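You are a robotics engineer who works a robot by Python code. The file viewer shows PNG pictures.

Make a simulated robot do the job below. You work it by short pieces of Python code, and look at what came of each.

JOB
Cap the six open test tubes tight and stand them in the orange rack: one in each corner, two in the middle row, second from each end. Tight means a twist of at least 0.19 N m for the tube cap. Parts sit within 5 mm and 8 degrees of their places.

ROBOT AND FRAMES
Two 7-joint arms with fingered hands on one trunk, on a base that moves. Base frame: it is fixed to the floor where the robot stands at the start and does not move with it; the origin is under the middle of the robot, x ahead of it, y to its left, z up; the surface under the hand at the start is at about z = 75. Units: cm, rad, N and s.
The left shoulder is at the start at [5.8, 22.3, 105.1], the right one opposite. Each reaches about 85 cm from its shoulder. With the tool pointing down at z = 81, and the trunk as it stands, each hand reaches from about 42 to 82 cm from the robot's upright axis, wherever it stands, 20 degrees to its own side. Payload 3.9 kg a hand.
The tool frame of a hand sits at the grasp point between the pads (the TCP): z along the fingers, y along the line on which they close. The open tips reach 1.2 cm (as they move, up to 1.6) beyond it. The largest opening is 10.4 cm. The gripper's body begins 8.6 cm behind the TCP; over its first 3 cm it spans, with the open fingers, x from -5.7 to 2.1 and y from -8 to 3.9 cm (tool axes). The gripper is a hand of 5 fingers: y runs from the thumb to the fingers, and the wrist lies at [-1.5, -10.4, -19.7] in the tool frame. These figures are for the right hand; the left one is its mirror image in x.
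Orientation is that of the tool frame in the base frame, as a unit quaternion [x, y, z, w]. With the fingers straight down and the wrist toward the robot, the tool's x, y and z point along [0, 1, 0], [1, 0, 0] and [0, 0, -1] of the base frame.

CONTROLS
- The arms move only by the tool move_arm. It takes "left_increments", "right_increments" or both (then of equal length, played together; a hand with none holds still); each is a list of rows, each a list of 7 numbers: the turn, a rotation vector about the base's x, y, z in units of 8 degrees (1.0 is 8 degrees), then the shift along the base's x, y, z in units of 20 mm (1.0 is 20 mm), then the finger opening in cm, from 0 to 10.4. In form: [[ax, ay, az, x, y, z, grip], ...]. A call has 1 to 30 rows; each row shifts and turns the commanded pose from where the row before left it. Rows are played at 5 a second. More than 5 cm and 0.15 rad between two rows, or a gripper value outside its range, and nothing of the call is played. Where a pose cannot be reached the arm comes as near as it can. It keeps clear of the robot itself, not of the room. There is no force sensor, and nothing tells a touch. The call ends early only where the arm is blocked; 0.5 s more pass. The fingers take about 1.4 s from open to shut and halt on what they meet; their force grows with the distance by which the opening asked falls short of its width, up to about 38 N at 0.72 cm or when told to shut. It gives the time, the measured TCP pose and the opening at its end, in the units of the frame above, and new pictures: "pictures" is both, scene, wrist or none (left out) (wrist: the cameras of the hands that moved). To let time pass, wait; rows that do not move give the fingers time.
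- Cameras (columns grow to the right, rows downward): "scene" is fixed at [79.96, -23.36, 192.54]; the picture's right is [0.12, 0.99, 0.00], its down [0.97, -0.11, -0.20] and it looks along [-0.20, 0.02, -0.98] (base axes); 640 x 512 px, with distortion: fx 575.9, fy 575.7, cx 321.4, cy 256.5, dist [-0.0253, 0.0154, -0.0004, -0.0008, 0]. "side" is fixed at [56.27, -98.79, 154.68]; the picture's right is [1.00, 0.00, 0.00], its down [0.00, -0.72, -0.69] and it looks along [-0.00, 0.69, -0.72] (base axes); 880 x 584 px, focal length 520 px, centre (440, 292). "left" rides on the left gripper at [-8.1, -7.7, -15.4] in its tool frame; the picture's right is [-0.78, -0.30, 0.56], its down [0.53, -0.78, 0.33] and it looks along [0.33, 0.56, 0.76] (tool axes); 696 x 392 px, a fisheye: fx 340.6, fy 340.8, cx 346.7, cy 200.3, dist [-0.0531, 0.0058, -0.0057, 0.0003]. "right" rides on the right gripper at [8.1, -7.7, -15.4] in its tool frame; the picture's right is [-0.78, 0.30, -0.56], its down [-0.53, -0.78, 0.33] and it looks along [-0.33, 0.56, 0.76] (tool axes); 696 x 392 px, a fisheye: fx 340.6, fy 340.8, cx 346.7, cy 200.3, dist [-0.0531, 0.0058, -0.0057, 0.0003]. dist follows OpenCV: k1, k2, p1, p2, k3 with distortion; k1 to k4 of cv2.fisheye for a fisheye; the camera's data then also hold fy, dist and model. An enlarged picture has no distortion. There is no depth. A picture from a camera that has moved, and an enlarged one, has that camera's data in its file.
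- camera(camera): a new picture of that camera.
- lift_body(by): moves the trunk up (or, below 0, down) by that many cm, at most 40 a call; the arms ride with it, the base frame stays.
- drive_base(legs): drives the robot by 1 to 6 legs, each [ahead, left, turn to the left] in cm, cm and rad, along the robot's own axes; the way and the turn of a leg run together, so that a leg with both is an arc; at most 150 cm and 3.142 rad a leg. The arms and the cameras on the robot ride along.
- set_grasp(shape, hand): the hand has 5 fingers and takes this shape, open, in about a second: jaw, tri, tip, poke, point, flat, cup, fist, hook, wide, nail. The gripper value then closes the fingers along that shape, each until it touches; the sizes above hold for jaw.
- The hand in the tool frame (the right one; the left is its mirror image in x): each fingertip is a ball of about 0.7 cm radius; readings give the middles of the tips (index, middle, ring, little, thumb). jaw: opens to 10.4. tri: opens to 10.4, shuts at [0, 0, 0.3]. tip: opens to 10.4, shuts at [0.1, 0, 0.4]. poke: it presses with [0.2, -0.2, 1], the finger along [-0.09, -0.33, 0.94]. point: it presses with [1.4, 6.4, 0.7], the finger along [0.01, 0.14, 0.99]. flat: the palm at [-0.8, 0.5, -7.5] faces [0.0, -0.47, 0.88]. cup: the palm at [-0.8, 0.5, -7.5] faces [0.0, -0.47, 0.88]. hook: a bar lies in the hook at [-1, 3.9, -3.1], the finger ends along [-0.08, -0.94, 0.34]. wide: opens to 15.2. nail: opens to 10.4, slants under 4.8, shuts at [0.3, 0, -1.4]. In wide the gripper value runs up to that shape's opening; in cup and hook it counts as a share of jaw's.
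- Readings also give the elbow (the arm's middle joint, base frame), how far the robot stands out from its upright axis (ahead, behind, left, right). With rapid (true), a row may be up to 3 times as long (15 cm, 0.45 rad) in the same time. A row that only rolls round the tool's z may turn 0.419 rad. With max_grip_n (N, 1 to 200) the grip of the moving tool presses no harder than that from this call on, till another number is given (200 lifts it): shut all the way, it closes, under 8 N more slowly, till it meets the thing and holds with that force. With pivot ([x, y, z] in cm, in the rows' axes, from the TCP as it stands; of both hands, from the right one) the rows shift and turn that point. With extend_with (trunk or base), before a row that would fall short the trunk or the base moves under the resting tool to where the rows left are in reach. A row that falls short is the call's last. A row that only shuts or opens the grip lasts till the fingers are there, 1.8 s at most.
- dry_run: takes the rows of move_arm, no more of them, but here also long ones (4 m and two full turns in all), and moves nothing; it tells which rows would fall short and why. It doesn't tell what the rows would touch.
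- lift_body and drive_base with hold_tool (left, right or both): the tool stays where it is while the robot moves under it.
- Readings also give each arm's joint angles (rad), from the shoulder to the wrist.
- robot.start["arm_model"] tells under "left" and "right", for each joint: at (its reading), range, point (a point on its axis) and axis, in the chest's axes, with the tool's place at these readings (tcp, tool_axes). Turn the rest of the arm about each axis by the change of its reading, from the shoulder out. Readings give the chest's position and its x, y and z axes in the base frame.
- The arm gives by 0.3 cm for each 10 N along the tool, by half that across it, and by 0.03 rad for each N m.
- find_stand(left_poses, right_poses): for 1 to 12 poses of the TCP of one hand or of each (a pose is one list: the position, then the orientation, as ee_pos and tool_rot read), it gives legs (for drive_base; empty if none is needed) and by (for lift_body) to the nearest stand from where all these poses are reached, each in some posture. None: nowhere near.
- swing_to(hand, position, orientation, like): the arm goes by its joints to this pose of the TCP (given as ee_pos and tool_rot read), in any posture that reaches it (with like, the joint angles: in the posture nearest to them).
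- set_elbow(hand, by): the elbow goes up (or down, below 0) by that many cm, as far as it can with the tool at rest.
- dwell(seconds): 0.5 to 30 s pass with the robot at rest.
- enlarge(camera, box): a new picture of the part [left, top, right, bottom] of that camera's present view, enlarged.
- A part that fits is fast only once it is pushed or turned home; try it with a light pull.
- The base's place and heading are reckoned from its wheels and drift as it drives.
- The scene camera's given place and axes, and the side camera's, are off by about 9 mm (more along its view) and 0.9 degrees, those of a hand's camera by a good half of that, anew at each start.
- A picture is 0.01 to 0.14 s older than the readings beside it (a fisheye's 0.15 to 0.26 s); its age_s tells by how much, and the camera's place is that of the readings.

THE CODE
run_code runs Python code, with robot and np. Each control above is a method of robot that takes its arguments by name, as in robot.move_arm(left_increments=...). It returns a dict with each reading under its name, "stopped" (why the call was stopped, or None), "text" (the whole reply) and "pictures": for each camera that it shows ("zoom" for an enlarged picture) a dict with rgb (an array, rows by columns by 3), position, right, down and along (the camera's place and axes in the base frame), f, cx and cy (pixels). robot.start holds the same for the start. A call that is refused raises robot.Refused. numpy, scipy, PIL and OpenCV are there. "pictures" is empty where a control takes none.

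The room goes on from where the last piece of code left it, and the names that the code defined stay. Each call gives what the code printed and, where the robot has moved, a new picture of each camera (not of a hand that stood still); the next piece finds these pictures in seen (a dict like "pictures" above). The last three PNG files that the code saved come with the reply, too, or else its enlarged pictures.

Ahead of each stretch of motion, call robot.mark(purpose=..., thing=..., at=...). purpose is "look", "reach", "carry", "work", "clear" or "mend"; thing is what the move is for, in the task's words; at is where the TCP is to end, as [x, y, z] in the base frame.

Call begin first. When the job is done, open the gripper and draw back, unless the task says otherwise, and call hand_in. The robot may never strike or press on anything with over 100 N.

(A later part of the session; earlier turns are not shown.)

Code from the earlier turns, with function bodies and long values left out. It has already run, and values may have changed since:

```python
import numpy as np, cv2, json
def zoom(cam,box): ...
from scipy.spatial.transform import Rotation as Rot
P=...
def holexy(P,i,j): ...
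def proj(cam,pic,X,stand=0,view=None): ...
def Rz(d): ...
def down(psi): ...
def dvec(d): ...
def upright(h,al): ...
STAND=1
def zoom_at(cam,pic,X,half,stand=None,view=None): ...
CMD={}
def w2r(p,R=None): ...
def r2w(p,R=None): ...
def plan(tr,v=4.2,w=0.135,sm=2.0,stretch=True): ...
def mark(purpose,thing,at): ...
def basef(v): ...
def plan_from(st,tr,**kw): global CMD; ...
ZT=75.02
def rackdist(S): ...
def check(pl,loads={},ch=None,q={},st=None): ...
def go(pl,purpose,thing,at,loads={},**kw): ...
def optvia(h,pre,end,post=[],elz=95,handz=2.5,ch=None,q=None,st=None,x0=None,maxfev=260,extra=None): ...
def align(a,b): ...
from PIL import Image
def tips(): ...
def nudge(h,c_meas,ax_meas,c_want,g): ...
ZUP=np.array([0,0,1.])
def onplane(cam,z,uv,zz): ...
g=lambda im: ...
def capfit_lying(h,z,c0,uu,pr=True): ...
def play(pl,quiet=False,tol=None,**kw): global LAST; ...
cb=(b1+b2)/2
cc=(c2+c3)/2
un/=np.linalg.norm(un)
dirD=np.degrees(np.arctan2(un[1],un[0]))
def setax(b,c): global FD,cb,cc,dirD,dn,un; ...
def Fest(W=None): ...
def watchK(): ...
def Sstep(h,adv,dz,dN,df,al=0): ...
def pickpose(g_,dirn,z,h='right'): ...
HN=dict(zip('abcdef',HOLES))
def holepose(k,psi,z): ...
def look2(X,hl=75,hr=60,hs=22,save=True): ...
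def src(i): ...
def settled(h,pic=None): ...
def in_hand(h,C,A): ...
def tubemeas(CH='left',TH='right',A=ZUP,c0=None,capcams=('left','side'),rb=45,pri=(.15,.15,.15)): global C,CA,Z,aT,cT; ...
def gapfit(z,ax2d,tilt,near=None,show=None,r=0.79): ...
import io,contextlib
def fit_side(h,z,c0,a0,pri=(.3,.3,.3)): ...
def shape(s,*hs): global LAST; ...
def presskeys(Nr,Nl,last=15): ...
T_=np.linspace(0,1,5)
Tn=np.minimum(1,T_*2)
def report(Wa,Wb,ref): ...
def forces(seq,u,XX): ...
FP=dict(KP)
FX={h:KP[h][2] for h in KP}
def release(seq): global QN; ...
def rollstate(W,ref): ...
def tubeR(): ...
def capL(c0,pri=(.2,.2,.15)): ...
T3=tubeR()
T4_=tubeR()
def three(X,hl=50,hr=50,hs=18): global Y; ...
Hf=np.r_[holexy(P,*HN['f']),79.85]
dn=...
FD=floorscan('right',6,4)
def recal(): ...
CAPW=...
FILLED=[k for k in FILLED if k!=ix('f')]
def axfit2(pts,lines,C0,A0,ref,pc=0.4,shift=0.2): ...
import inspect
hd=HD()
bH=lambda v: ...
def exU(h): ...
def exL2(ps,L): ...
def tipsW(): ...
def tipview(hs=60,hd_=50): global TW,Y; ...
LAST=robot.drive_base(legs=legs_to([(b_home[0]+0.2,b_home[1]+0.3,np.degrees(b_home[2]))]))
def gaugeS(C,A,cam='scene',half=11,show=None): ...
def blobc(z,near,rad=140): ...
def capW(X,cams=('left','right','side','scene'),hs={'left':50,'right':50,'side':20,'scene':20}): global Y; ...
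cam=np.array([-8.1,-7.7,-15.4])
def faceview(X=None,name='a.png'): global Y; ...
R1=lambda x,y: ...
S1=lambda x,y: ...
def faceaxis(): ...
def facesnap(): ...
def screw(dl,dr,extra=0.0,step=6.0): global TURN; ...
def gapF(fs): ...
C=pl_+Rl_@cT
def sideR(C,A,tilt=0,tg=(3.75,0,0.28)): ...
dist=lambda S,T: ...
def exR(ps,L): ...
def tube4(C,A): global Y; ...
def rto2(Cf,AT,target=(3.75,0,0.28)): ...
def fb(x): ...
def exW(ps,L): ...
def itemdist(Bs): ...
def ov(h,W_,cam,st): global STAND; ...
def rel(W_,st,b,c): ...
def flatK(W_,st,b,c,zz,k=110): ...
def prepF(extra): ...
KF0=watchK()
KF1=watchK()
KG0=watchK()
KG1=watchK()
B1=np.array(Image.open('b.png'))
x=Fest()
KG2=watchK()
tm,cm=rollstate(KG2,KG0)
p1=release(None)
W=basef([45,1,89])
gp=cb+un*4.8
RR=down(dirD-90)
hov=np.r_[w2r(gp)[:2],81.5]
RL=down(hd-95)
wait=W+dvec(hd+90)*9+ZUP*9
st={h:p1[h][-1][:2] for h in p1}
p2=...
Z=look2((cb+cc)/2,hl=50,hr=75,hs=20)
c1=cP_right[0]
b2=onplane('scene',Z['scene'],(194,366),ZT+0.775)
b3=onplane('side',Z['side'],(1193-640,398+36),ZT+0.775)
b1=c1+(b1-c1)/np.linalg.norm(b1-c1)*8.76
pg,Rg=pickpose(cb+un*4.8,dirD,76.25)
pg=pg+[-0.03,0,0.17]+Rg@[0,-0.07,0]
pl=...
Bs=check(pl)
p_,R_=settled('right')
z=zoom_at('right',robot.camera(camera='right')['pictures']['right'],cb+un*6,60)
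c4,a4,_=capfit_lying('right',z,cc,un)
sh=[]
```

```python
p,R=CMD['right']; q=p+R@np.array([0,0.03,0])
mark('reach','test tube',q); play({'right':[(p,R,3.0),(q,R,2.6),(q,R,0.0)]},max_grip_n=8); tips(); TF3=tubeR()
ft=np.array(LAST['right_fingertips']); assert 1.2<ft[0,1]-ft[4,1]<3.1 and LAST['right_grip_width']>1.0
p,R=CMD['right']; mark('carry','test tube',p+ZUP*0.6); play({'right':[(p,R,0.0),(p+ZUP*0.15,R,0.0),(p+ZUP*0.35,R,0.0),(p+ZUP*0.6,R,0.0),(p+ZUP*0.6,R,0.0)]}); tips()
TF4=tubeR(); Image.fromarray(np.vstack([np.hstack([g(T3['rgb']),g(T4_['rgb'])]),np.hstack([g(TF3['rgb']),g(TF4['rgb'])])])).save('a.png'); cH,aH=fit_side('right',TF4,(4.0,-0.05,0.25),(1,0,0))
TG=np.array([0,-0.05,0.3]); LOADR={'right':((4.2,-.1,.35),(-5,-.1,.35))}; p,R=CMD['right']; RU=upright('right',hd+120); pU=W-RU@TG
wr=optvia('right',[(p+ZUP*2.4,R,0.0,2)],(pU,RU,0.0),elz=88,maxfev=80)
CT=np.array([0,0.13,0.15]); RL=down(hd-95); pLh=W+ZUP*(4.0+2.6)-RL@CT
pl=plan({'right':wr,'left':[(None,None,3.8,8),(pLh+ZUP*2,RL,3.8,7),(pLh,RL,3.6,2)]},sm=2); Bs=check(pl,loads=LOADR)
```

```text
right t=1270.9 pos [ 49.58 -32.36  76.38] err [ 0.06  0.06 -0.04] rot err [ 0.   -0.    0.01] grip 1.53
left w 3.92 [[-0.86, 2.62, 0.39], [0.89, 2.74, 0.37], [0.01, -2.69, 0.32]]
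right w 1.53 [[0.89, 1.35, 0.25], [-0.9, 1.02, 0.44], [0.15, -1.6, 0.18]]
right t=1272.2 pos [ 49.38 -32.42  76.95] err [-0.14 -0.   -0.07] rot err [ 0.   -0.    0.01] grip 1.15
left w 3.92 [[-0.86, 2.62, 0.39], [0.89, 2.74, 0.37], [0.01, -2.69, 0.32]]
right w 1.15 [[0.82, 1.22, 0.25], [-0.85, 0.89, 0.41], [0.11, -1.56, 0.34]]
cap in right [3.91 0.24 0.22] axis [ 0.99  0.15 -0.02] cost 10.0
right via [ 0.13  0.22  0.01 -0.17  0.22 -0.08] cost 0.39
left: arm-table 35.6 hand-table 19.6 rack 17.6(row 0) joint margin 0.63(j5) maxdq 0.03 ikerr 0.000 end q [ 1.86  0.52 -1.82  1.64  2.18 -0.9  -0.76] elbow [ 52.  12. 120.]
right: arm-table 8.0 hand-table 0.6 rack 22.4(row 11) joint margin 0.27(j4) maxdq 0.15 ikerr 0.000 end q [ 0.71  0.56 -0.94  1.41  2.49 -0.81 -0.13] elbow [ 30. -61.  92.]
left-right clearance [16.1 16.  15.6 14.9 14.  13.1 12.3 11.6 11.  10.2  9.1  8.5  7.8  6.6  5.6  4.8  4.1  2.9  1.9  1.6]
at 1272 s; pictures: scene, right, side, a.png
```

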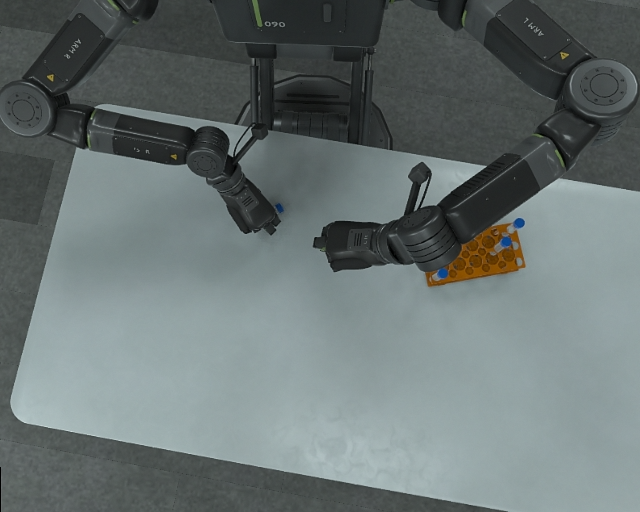

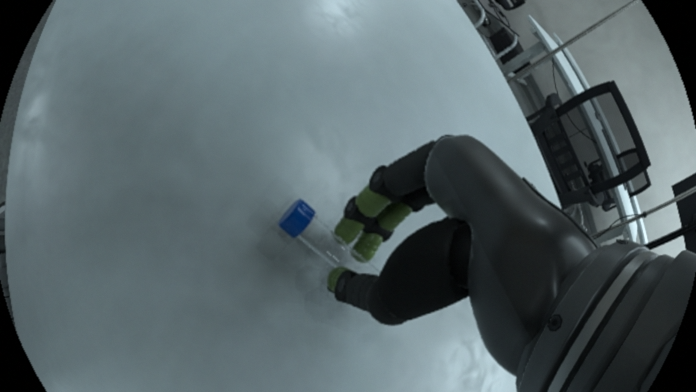

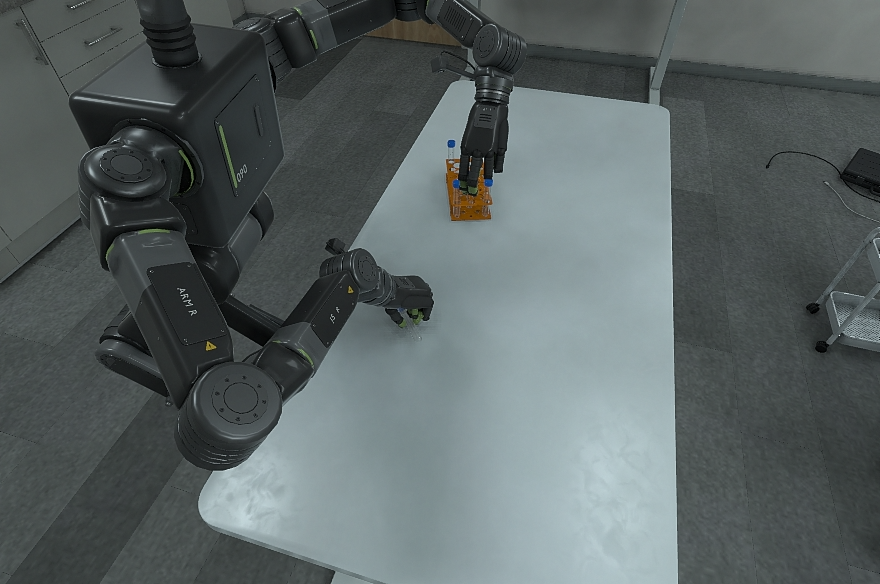

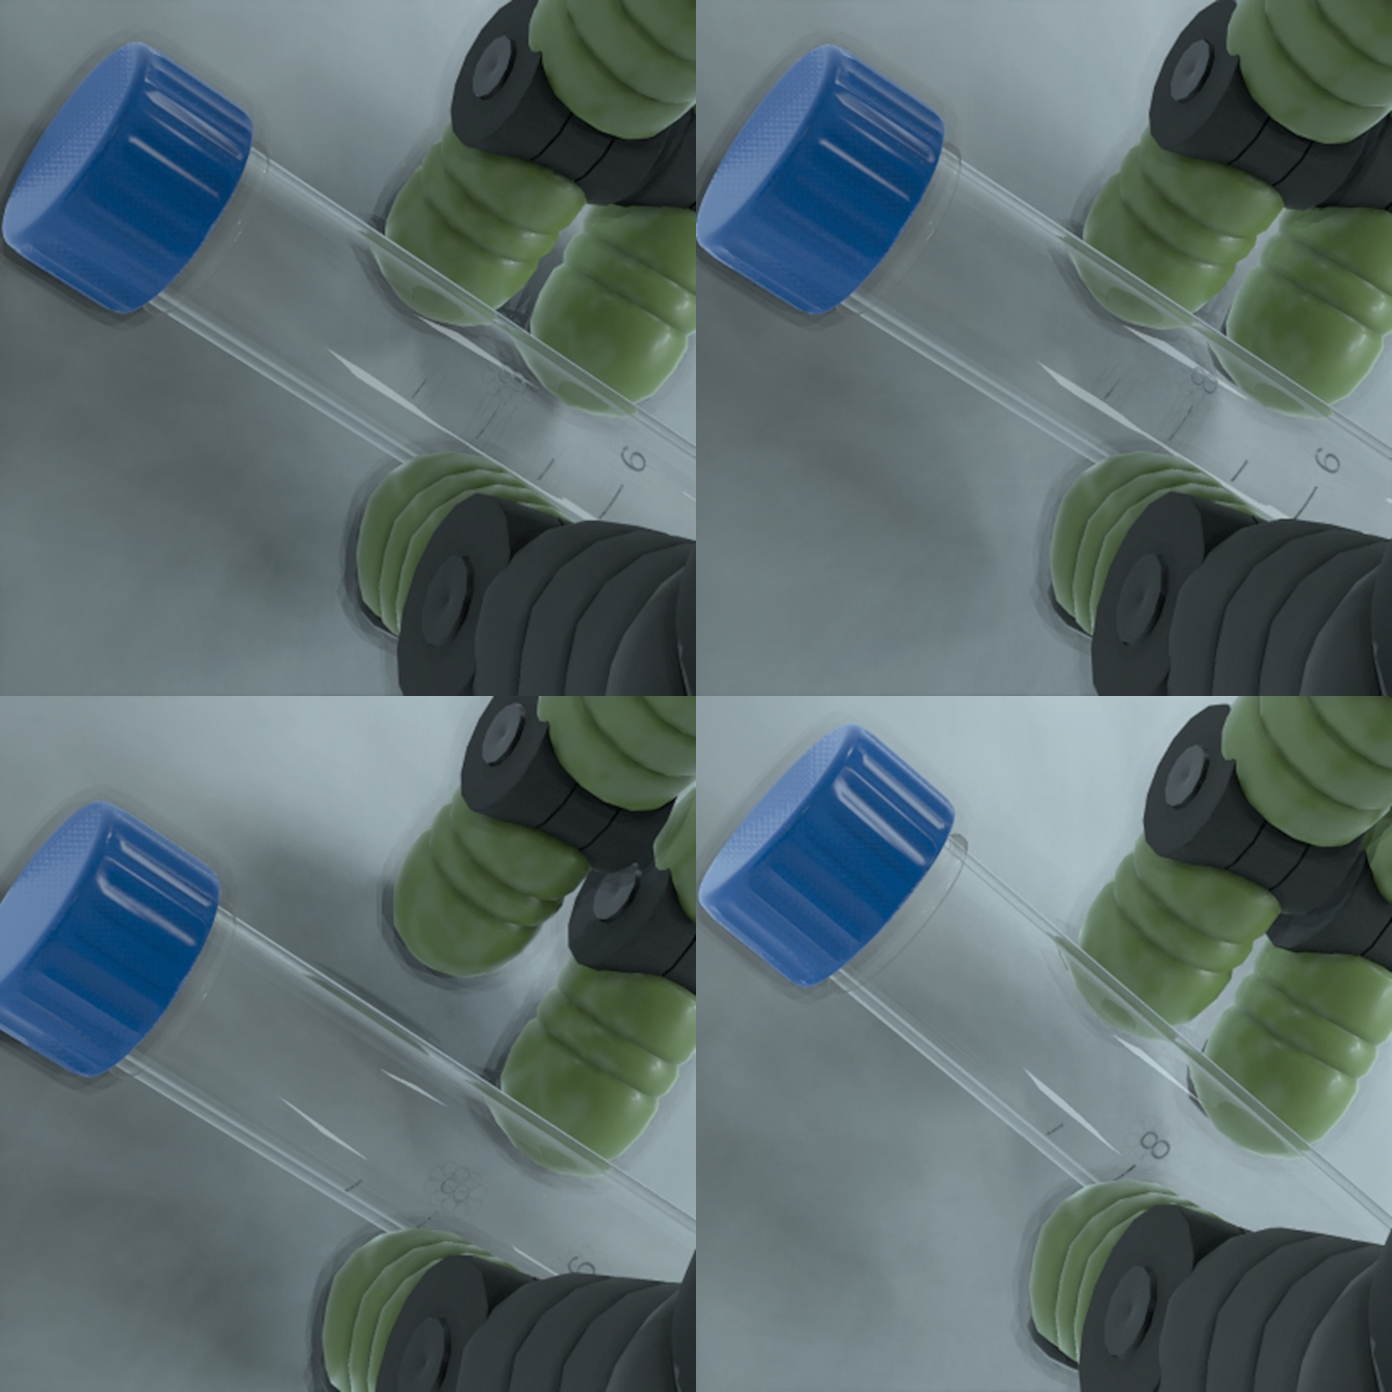

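```python
TG=cH-aH*cH[0]/aH[0]; print(TG); LOADR={'right':(tuple(cH+aH*0.2),tuple(cH-aH*9))}; p,R=CMD['right']; RU=upright('right',hd+120); RU=align(RU@aH,ZUP)@RU; pU=W-RU@TG
wr=optvia('right',[(p+ZUP*0.6,R,0.0,2),(p+ZUP*2.6,R,0.0,2)],(pU,RU,0.0),elz=88,maxfev=80)
pLh=W+ZUP*(3.95+2.8)-RL@CT
pl=plan({'right':wr,'left':[(None,None,3.8,10),(pLh+ZUP*2,RL,3.8,8),(pLh,RL,3.6,2)]},sm=2); Bs=check(pl,loads=LOADR)
assert min(dist(np.vstack(l),np.vstack(r_)) for l,r_ in zip(Bs['left'],Bs['right']))>1.2
go(pl,'carry','test tube',pU); tips(); print(LAST['right_joint angles'])
cT=np.array([0,0.13,2.95]); A2=tubemeas(pri=(.4,.4,.4),rb=45); x_,a_=in_hand('right',C,A2); pr_,Rr_=settled('right'); cH,aH=fit_side('right',Z['right'],cH,aH); print('by right',pr_+Rr_@cH,np.degrees((Rr_@aH)[:2]),'by left',C)
```

```text
[ 0.   -0.35  0.28]
right via [ 0.21  0.28  0.18 -0.26  0.19 -0.08] cost 0.77
left: arm-table 35.6 hand-table 19.7 rack 17.6(row 0) joint margin 0.63(j5) maxdq 0.03 ikerr 0.000 end q [ 1.86  0.52 -1.82  1.64  2.19 -0.91 -0.76] elbow [ 52.  12. 120.]
right: arm-table 6.8 hand-table 0.6 rack 21.7(row 13) joint margin 0.27(j4) maxdq 0.15 ikerr 0.000 end q [ 0.68  0.5  -0.87  1.35  2.51 -0.88 -0.31] elbow [ 30. -59.  90.]
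left-right clearance [16.1 16.1 16.  15.8 15.5 15.1 14.2 13.  11.6 10.4  9.3  8.   7.   6.4  6.1  5.7  5.   4.5  4.2  3.8  2.7  2.   1.7]
rows 22 | every row is in reach
right t=1277.0 pos [ 60.39 -26.05  88.91] err [-0.02 -0.18 -0.15] rot err [ 0. -0. -0.] grip 1.09
left t=1277.0 pos [ 60.08 -25.7   95.87] err [ 0.06 -0.09 -0.03] rot err [-0.  0. -0.] grip 3.73
left w 3.73 [[-0.83, 2.49, 0.4], [0.87, 2.5, 0.39], [0.03, -2.57, 0.33]]
right w 1.09 [[0.93, 1.19, 0.43], [-0.85, 0.89, 0.41], [-0.05, -1.58, 0.28]]
[0.665, 0.496, -0.852, 1.361, 2.494, -0.883, -0.3]
cap centre [-0.37 -0.05  2.93] +- [0.03 0.03 0.07] tilt deg (x,y) [0.7 0.7] +- [2.2 2.3] shifts [ 0.   -0.    0.12  0.2 ] cost 6.2
tube axis deg [  1.5 -10. ] resid [ -3.2  15.8 -26.7] offsets px [np.float64(18.5), np.float64(15.25), np.float64(7.25)]
tube in right [ 0.   -0.31  1.46] axis [ 0.98  0.11 -0.18] cap at x=4.04
cap in right [3.91 0.11 0.36] axis [0.99 0.12 0.02] cost 275.3
by right [ 59.72 -25.86  92.87] [-2.22  1.27] by left [ 59.61 -25.54  93.  ]
at 1277 s; pictures: scene, right, left, side, a.png
```

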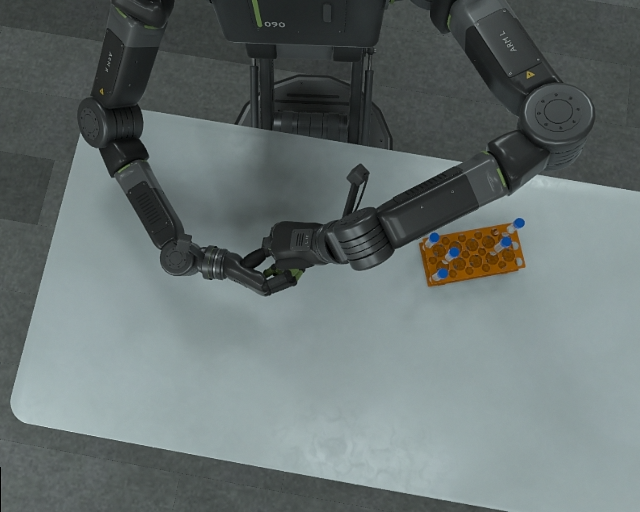

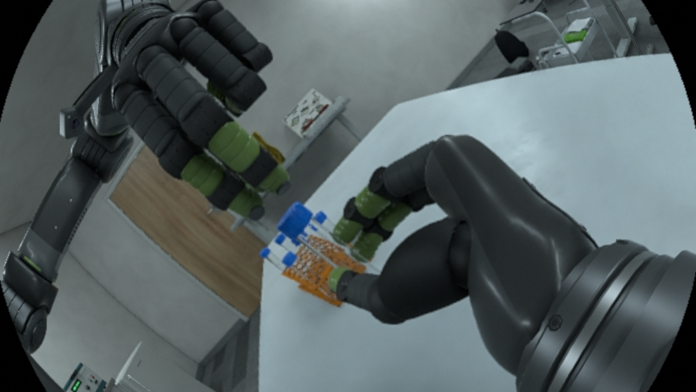

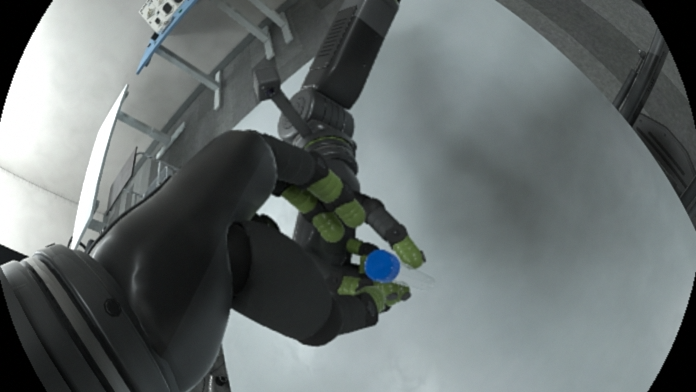

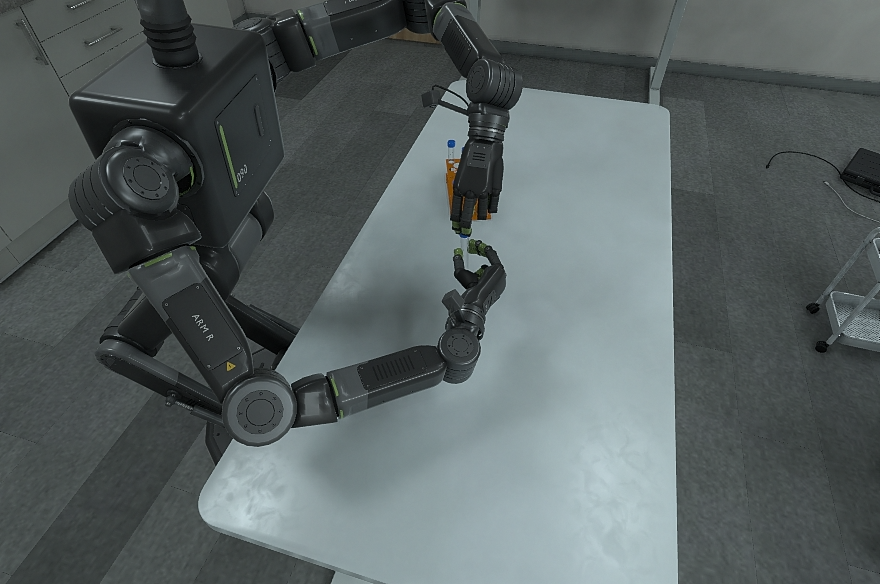

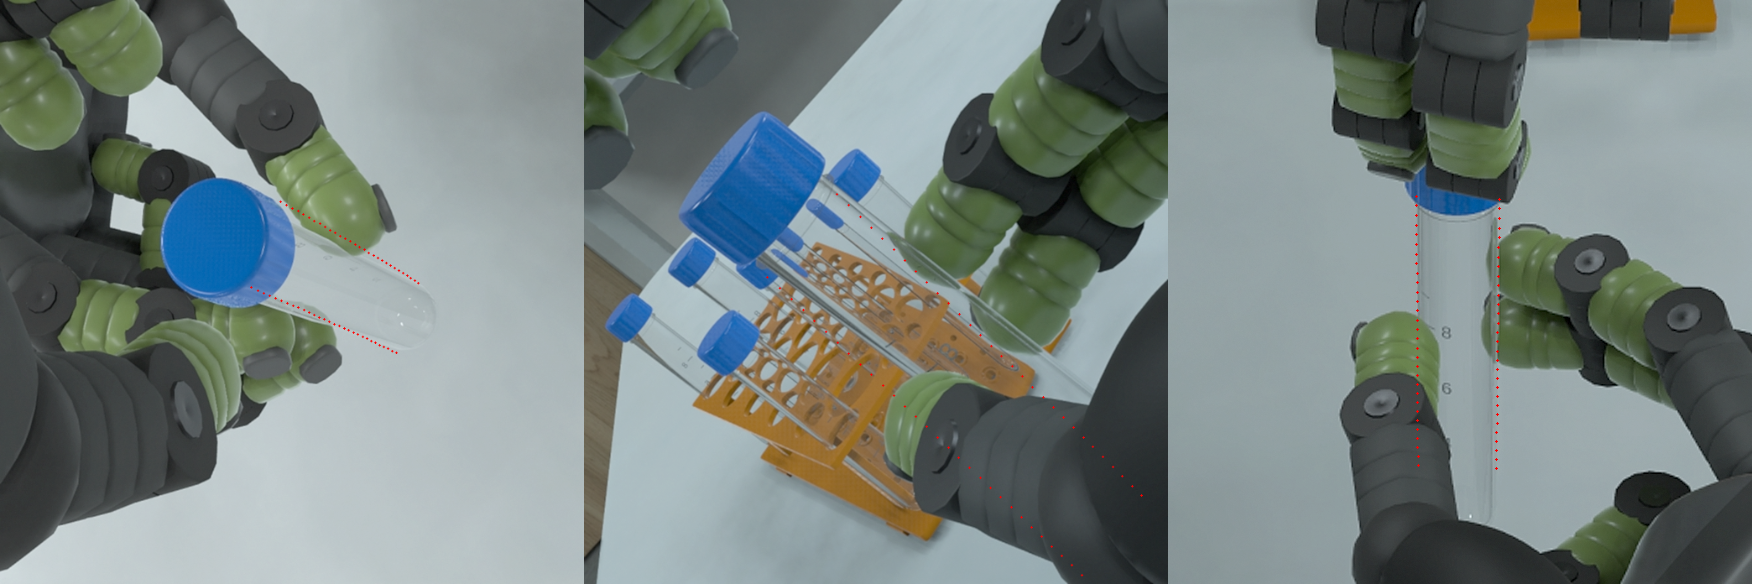

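```python
k=696/584; Y=dict(Z); pl_,Rl_=settled('left')
Cf,AT,SH=axfit2([('left',np.array([228,243.])*k,0),('right',np.array([168,187.])*k,0),('left',np.array([402,317.])*k,8.78),('side',np.array([1456-1020,497.]),8.78)],[('right',np.array([943-584,335.])*k),('side',np.array([1457-1020,215.]))],(C+pr_+Rr_@cH)/2,ZUP,'left')
x_,a_=in_hand('right',Cf,AT); ck=Rl_.T@(Cf-pl_); print('in left',ck,np.degrees(AT[:2])); assert np.linalg.norm(AT[:2])<0.08 and np.linalg.norm(ck-cT)<0.45
C=Cf; CT=np.array([-0.03,0.08,0.3]); wp=nudge('left',ck,Rl_.T@-AT,CT,2.8); print(wp[0]-CMD['left'][0],np.degrees(Rot.from_matrix(wp[1]@CMD['left'][1].T).as_rotvec()))
pl=plan({'left':[(wp[0]+AT*1.2,wp[1],3.4,2),wp+(2,)]},sm=1.2); mark('reach','tube cap',wp[0]); play(pl); tips()
c,a=capL(CT); p_,R_=settled('left'); ck=R_.T@(C-p_); print('by kinematics',ck)
r_=c-cam; print('on the ray',cam+r_*(ck[2]-cam[2])/r_[2]); three(C,hl=50,hr=50,hs=18); Tw=p_+np.array(LAST['left_fingertips'])[[0,1,4]]@R_.T
for k_ in('right','side'): print(k_,proj(k_,Y[k_],np.vstack([Tw,C]),STAND).round(0).tolist())
```

```text
head [ 59.66 -25.6   92.8 ] axis [-0.03  0.02  1.  ] shifts [ 0.  -0.   4.9 -7.7  2.8 -5.9] resid [-0.5  0.3 -0.2  0.2  0.4 -0.2  0.5  0.1  0.1 -0.5]
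tube in right [-0.   -0.35  0.56] axis [0.99 0.13 0.02] cap at x=3.84
in left [-0.31 -0.01  3.13] [-1.92  1.16]
[-0.26  0.16 -2.83] [-1.3  -2.13  0.  ]
left t=1278.7 pos [ 59.94 -25.31  93.04] err [ 0.18  0.14 -0.03] rot err [-0. -0. -0.] grip 2.54
left w 2.54 [[-0.9, 1.99, 0.36], [0.89, 2.12, 0.38], [0.03, -1.93, 0.25]]
right w 1.10 [[0.93, 1.19, 0.43], [-0.85, 0.89, 0.41], [-0.05, -1.58, 0.28]]
cap centre [-0.32 -0.07 -0.32] +- [0.03 0.03 0.07] tilt deg (x,y) [-2.6 -3.9] +- [1.3 1.6] shifts [ 0. -0.] cost 5.9
by kinematics [-0.14  0.05  0.31]
on the ray [0.   0.25 0.31]
right [[319.0, 469.0], [472.0, 291.0], [357.0, 283.0], [363.0, 341.0]]
side [[341.0, 397.0], [496.0, 426.0], [496.0, 185.0], [445.0, 295.0]]
at 1279 s; pictures: scene, left, side, b.png, a.png
```

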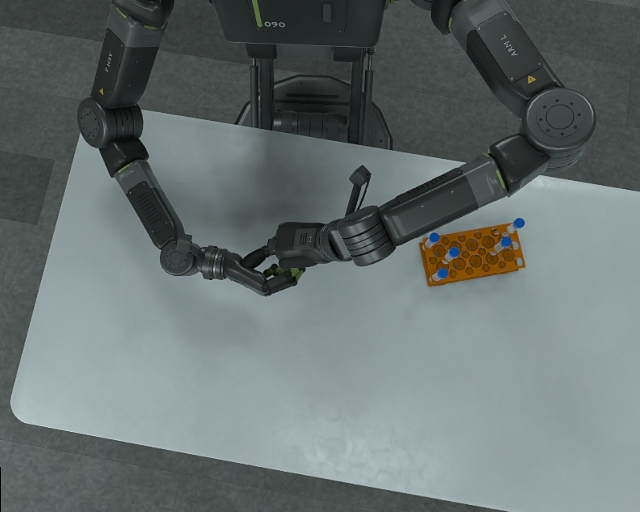

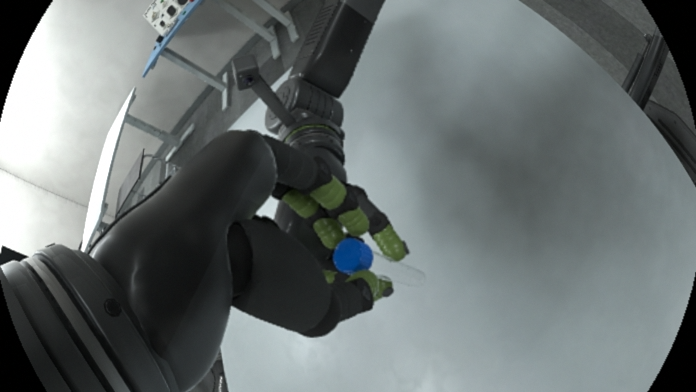

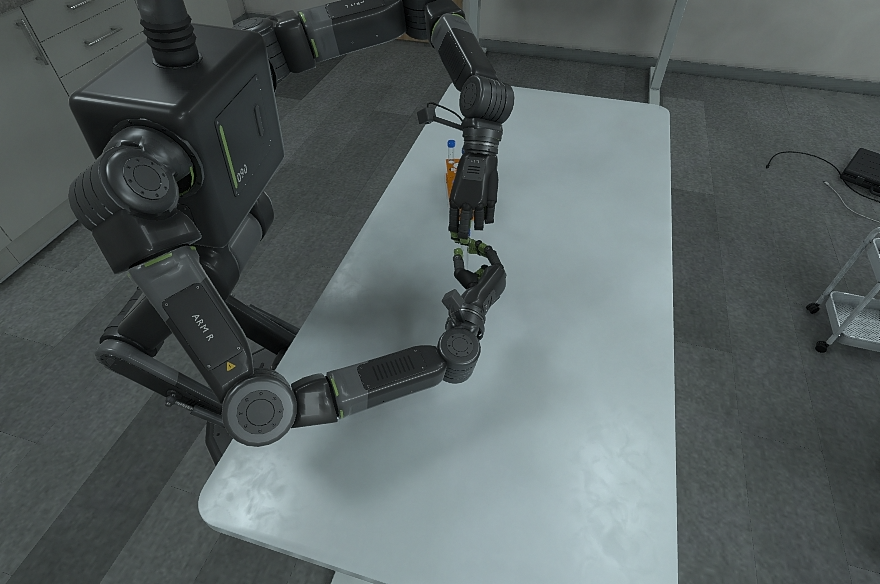

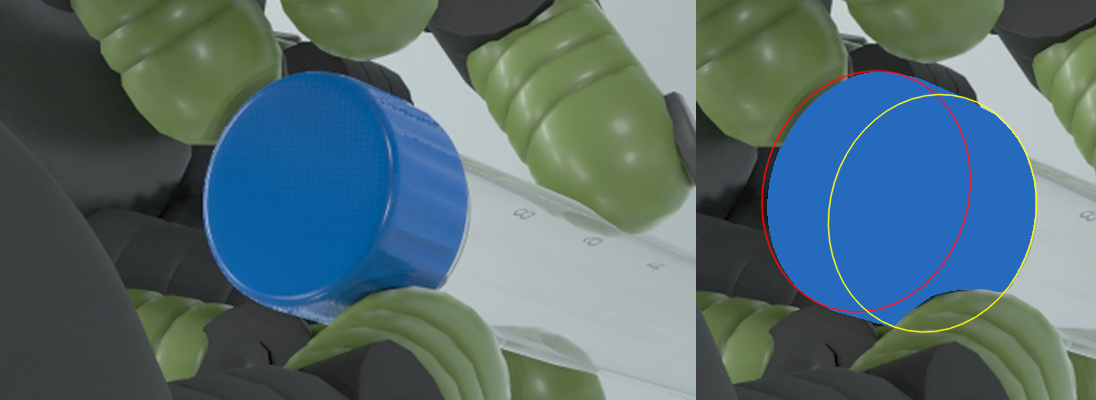

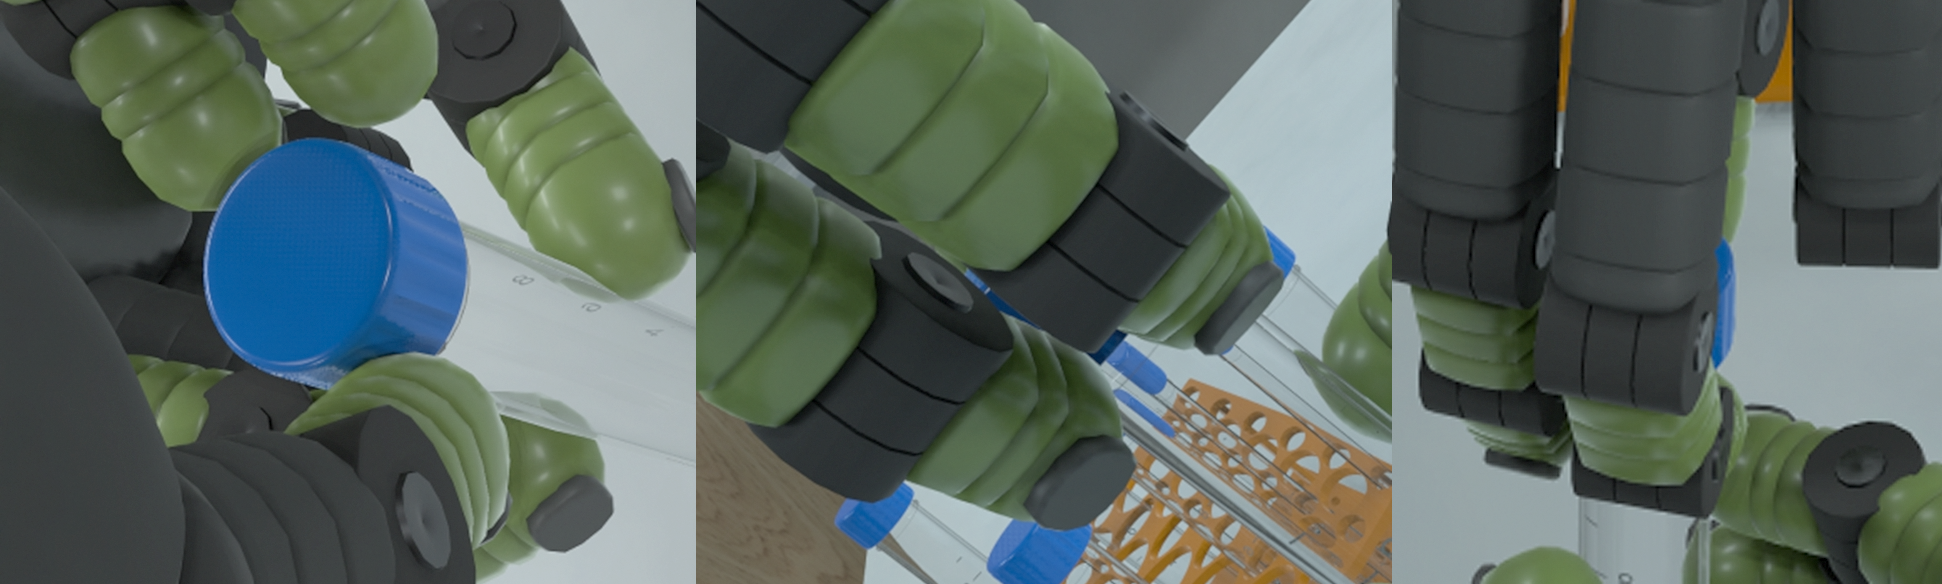

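```python
p,R=CMD['left']; q=p+R@np.array([-0.05,0.06,-0.15]); mark('reach','tube cap',q); play({'left':[(p,R,2.8),(q,R,2.4),(q,R,0.0)]},max_grip_n=9); tips()
c,a=capL(CT); z=zoom('left',[305,205,405,305]); Image.fromarray(np.hstack([g(z['rgb']),g(tubeR()['rgb'])])).save('a.png')
pl_,Rl_=CMD['left']; CT=np.array([-0.01,0.05,0.25]); LOADL={'left':(CT,CT+[0,0,8.8])}; print(holexy(P,*HN['f']),FILLED,hd)
def tubedist(Bs,h='left'): return {k_:round(float(min((np.hypot(np.maximum(np.linalg.norm(r2w(S[:,:3].T if False else [0,0,0])[:2]+S[:,:2]-np.array(CAPW[k_])[:2],axis=1)-1.0,0),np.maximum(S[:,2]-85.6,0))-S[:,3]).min() for S in map(np.vstack,Bs[h]))),2) for k_ in CAPW}
for ps in(-100,-85,-70,-57,-45,-30):
    pH,RH=holepose('f',ps,91.0)
    pl=plan({'left':[(pl_+[0.3,3,5.0],Rl_,0.0,2),(pH+ZUP*7+[0,-6,0],RH,0.0,10),(pH+ZUP*5,RH,0.0,3),(pH-ZUP*5.8,RH,0.0,3),(pH-ZUP*5.8,RH,3.2,3),(pH-ZUP*2,RH,3.2,3)]},sm=1); s=io.StringIO()
    with contextlib.redirect_stdout(s): Bs=check(pl)
    print(ps,tubedist(Bs),s.getvalue().split('\n')[0][30:])
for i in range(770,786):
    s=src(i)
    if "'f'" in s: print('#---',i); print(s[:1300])
```

```text
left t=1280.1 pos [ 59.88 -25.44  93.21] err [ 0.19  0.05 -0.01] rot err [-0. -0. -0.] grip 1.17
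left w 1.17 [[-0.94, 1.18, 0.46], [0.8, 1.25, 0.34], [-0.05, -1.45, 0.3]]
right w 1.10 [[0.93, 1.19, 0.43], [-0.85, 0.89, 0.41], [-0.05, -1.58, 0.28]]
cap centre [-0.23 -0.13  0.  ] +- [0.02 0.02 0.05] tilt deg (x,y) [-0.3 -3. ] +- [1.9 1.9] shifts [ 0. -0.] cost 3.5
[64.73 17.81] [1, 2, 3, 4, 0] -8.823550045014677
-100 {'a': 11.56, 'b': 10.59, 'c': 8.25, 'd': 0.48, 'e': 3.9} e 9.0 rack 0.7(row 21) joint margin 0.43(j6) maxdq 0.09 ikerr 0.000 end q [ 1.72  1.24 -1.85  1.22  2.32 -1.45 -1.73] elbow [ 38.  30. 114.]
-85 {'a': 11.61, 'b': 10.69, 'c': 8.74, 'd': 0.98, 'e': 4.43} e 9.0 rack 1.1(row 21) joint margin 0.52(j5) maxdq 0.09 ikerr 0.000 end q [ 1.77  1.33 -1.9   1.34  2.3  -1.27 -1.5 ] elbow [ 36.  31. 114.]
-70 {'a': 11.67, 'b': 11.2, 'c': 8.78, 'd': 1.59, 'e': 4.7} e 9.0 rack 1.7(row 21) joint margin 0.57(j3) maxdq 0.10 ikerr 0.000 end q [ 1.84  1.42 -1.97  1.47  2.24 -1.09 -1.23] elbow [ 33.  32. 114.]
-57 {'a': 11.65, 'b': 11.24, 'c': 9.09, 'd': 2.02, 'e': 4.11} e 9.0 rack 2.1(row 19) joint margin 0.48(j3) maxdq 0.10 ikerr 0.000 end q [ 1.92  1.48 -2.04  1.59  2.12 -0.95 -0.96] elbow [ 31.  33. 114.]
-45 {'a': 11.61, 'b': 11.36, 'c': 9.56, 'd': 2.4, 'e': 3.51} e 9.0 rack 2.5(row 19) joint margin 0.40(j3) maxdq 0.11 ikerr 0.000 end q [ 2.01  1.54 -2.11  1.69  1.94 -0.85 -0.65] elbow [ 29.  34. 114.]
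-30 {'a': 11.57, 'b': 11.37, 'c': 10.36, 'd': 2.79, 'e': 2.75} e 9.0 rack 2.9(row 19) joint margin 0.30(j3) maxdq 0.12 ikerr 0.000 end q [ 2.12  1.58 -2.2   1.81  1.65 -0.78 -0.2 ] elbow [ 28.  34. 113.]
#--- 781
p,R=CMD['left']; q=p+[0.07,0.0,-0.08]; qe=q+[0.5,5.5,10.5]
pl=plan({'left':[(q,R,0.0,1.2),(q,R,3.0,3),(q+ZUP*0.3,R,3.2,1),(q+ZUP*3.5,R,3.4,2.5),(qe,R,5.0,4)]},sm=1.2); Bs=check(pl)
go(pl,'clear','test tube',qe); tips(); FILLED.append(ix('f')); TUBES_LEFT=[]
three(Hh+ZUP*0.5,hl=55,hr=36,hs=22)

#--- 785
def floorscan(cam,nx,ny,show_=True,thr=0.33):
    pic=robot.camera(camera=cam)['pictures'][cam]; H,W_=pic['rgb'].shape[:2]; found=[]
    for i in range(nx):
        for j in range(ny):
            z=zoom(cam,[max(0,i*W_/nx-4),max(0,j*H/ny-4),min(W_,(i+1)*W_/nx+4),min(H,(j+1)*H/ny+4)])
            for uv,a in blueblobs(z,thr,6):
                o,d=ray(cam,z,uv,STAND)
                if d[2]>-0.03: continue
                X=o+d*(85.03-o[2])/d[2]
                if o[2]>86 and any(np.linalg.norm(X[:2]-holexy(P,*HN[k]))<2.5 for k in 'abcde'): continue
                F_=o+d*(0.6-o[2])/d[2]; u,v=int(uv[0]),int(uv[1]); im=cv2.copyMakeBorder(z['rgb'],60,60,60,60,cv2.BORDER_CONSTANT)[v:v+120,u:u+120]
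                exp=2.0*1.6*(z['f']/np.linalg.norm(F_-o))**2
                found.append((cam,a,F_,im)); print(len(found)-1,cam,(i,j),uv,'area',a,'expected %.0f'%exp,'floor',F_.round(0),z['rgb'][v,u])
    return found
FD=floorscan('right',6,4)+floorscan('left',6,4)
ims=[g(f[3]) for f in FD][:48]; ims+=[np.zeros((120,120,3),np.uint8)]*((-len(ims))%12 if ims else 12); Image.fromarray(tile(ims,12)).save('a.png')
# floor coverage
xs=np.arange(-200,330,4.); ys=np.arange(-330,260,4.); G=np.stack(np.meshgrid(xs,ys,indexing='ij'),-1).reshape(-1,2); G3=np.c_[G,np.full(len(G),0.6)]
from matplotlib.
at 1280 s; pictures: scene, left, side, b.png, a.png
```

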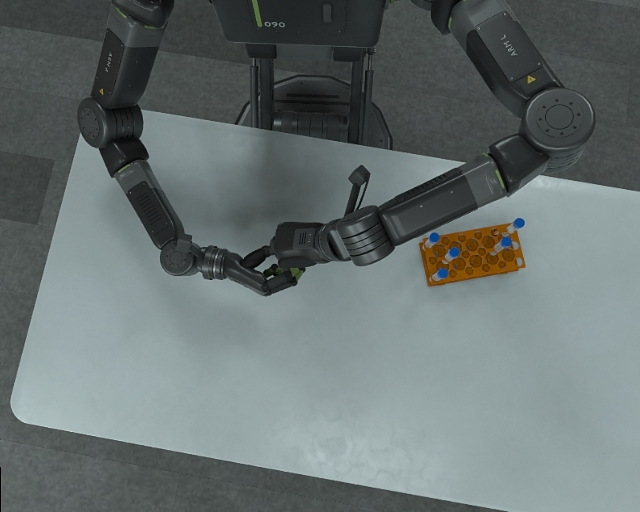

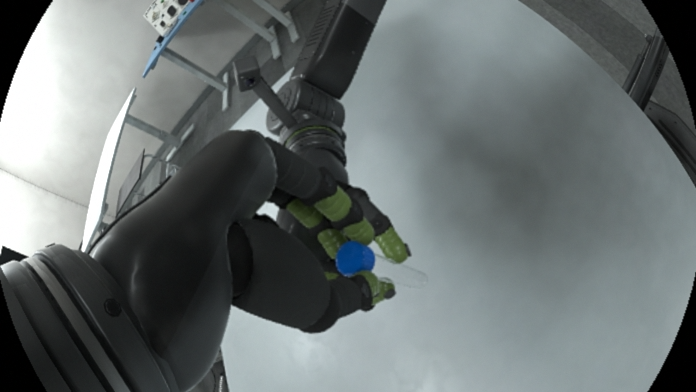

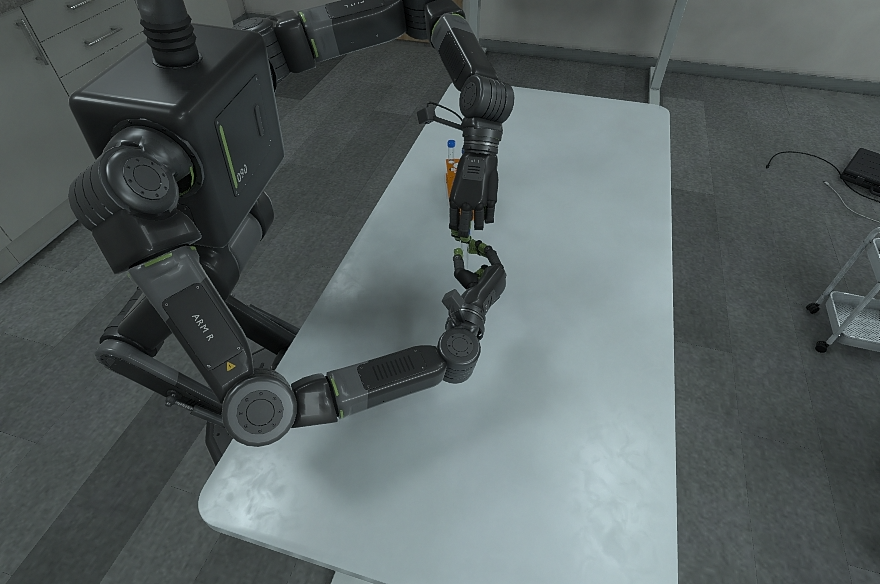

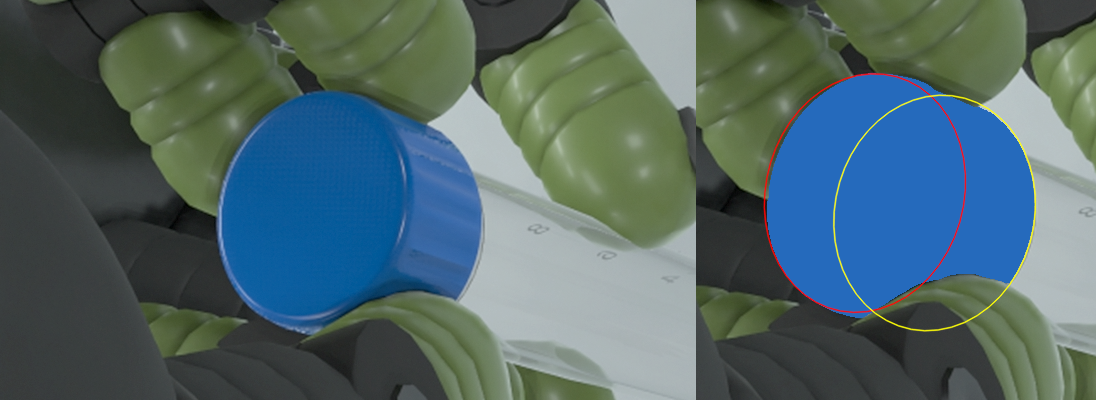

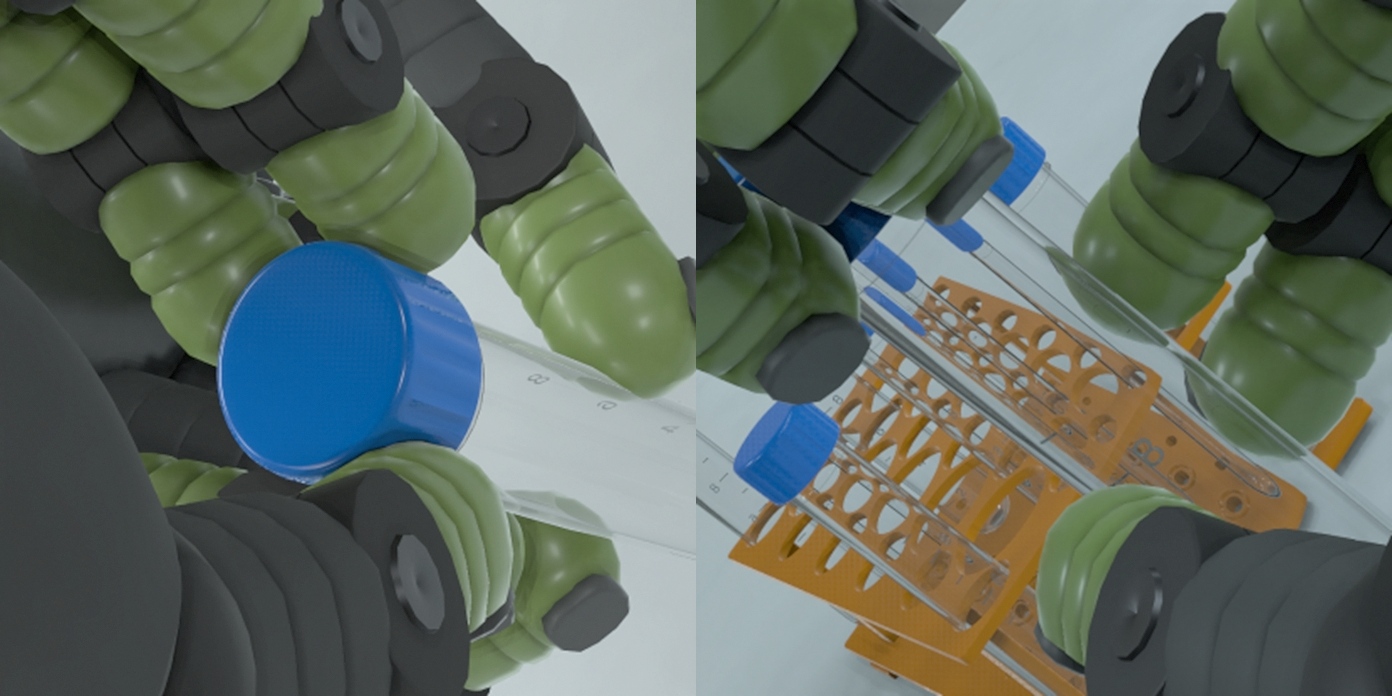

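```python
pl_,Rl_=CMD['left']; p,R=CMD['right']; pH,RH=holepose('f',-57,91.0); p_,R_=settled('left'); RH=align(RH@(R_.T@-AT),-ZUP)@RH
pl=plan({'right':[(p,R,4.5,2),(p-R[:,2]*6.0,R,5.0,3)],'left':[(None,None,0.0,4),(pl_+[0,2.5,1.5],Rl_,0.0,2),((pl_+pH)/2*[1,1,0]+[0,-4,99.0],Rz(20)@Rl_,0.0,6),(pH+ZUP*7+[0.3,-1,0],RH,0.0,7),(pH+ZUP*3,RH,0.0,2),(pH,RH,0.0,3)]},sm=2,stretch=False); Bs=check(pl,loads=LOADL)
TT=[np.array([np.r_[q+R2@(CT+[0,0,s_]),0.8] for s_ in np.arange(0,8.9,0.8)]) for q,R2,_ in pl['left']]
tc=[min((np.hypot(np.maximum(np.linalg.norm(S[:,:2]-w2r(CAPW[k_])[:2],axis=1)-1.0,0),np.maximum(S[:,2]-85.6,0))-0.8).min() for k_ in CAPW) for S in TT]; print(np.round(tc,1)); print(np.round([rackdist(S) for S in TT],1))
assert min(tc)>2 and min(dist(np.vstack(l),np.vstack(r_)) for l,r_ in zip(Bs['left'],Bs['right']))>-0.3
go(pl,'carry','test tube',pH); tips(); print(LAST['left_joint angles'],LAST['left_elbow']); E=recal()
Hf=np.r_[holexy(P,*HN['f']),79.85]; three(Hf+ZUP*3,hl=75,hr=36,hs=22); p_,R_=settled('left')
for k_ in Y: print(k_,proj(k_,Y[k_],np.array([p_+R_@CT,p_+R_@CT-ZUP*8.78,Hf]),STAND).round(0).tolist())
```

```text
left: arm-table 31.1 hand-table 5.9 rack 1.1(row 26) joint margin 0.56(j3) maxdq 0.08 ikerr 0.000 end q [ 1.96  1.49 -2.01  1.6   2.1  -1.   -0.92] elbow [ 31.  33. 114.]
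right: arm-table 6.8 hand-table 5.7 rack 23.6(row 3) joint margin 0.32(j5) maxdq 0.05 ikerr 0.000 end q [ 0.72  0.52 -0.81  1.2   2.54 -1.05 -0.32] elbow [ 31. -60.  92.]
left-right clearance [-0.9 -0.9 -0.8 -0.2  0.5  1.5  3.8  6.4  8.8 10.9 13.2 15.5 17.9 20.5 23.4 26.6 30.  33.3 33.6 33.6 33.6 33.6 33.6 33.6 33.6 33.6 33.6]
[24.5 24.5 24.5 24.5 24.5 24.1 23.2 21.6 19.3 16.9 14.5 12.2 10.1  7.9  5.8  3.9  3.2  3.5  4.7  3.4  3.4  3.2  3.1  3.2  3.2  3.2  3.2]
[24.2 24.2 24.2 24.2 24.2 23.8 22.9 21.3 19.1 16.6 14.2 11.9  9.9  7.8  5.5  3.7  3.3  3.7  4.7  3.5  3.5  3.3  3.3  3.2  2.2  1.5  1.3]
Traceback (most recent call last):
  File "code882", line 5, in <module>
    assert min(tc)>2 and min(dist(np.vstack(l),np.vstack(r_)) for l,r_ in zip(Bs['left'],Bs['right']))>-0.3
           ^^^^^^^^^^^^^^^^^^^^^^^^^^^^^^^^^^^^^^^^^^^^^^^^^^^^^^^^^^^^^^^^^^^^^^^^^^^^^^^^^^^^^^^^^^^^^^^^
AssertionError
at 1280 s; pictures: none, as the robot has not moved
```

```python
go(pl,'carry','test tube',pH); tips(); print(LAST['left_joint angles'],LAST['left_elbow']); E=recal()
Hf=np.r_[holexy(P,*HN['f']),79.85]; three(Hf+ZUP*3,hl=75,hr=36,hs=22); p_,R_=settled('left')
for k_ in Y: print(k_,proj(k_,Y[k_],np.array([p_+R_@CT,p_+R_@CT-ZUP*8.78,Hf]),STAND).round(0).tolist())
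```

```text
rows 26 | every row is in reach
right t=1287.2 pos [ 62.59 -31.5   88.96] err [ 0.02 -0.03 -0.19] rot err [-0. -0. -0.] grip 4.94
left t=1287.2 pos [64.89 18.19 90.93] err [ 0.04  0.08 -0.07] rot err [-0.  0. -0.] grip 0.98
left w 0.98 [[-0.95, 1.04, 0.38], [0.87, 1.24, 0.36], [0.05, -1.52, 0.34]]
right w 4.94 [[0.98, 3.23, 0.33], [-0.86, 3.21, 0.41], [-0.03, -3.29, 0.33]]
[1.864, 1.494, -1.906, 1.597, 2.089, -1.014, -0.923] [30.53, 33.31, 114.13]
[array([-0.1 ,  0.11]), array([-0.07,  0.1 ]), array([-0.08,  0.13]), array([-0.1 ,  0.18]), array([-0.11,  0.21])]
left [[75.0, 227.0], [329.0, 318.0], [374.0, 329.0]]
right [[118.0, 148.0], [382.0, 361.0], [448.0, 414.0]]
side [[469.0, -96.0], [444.0, 330.0], [439.0, 435.0]]
at 1287 s; pictures: scene, right, left, side, a.png
```

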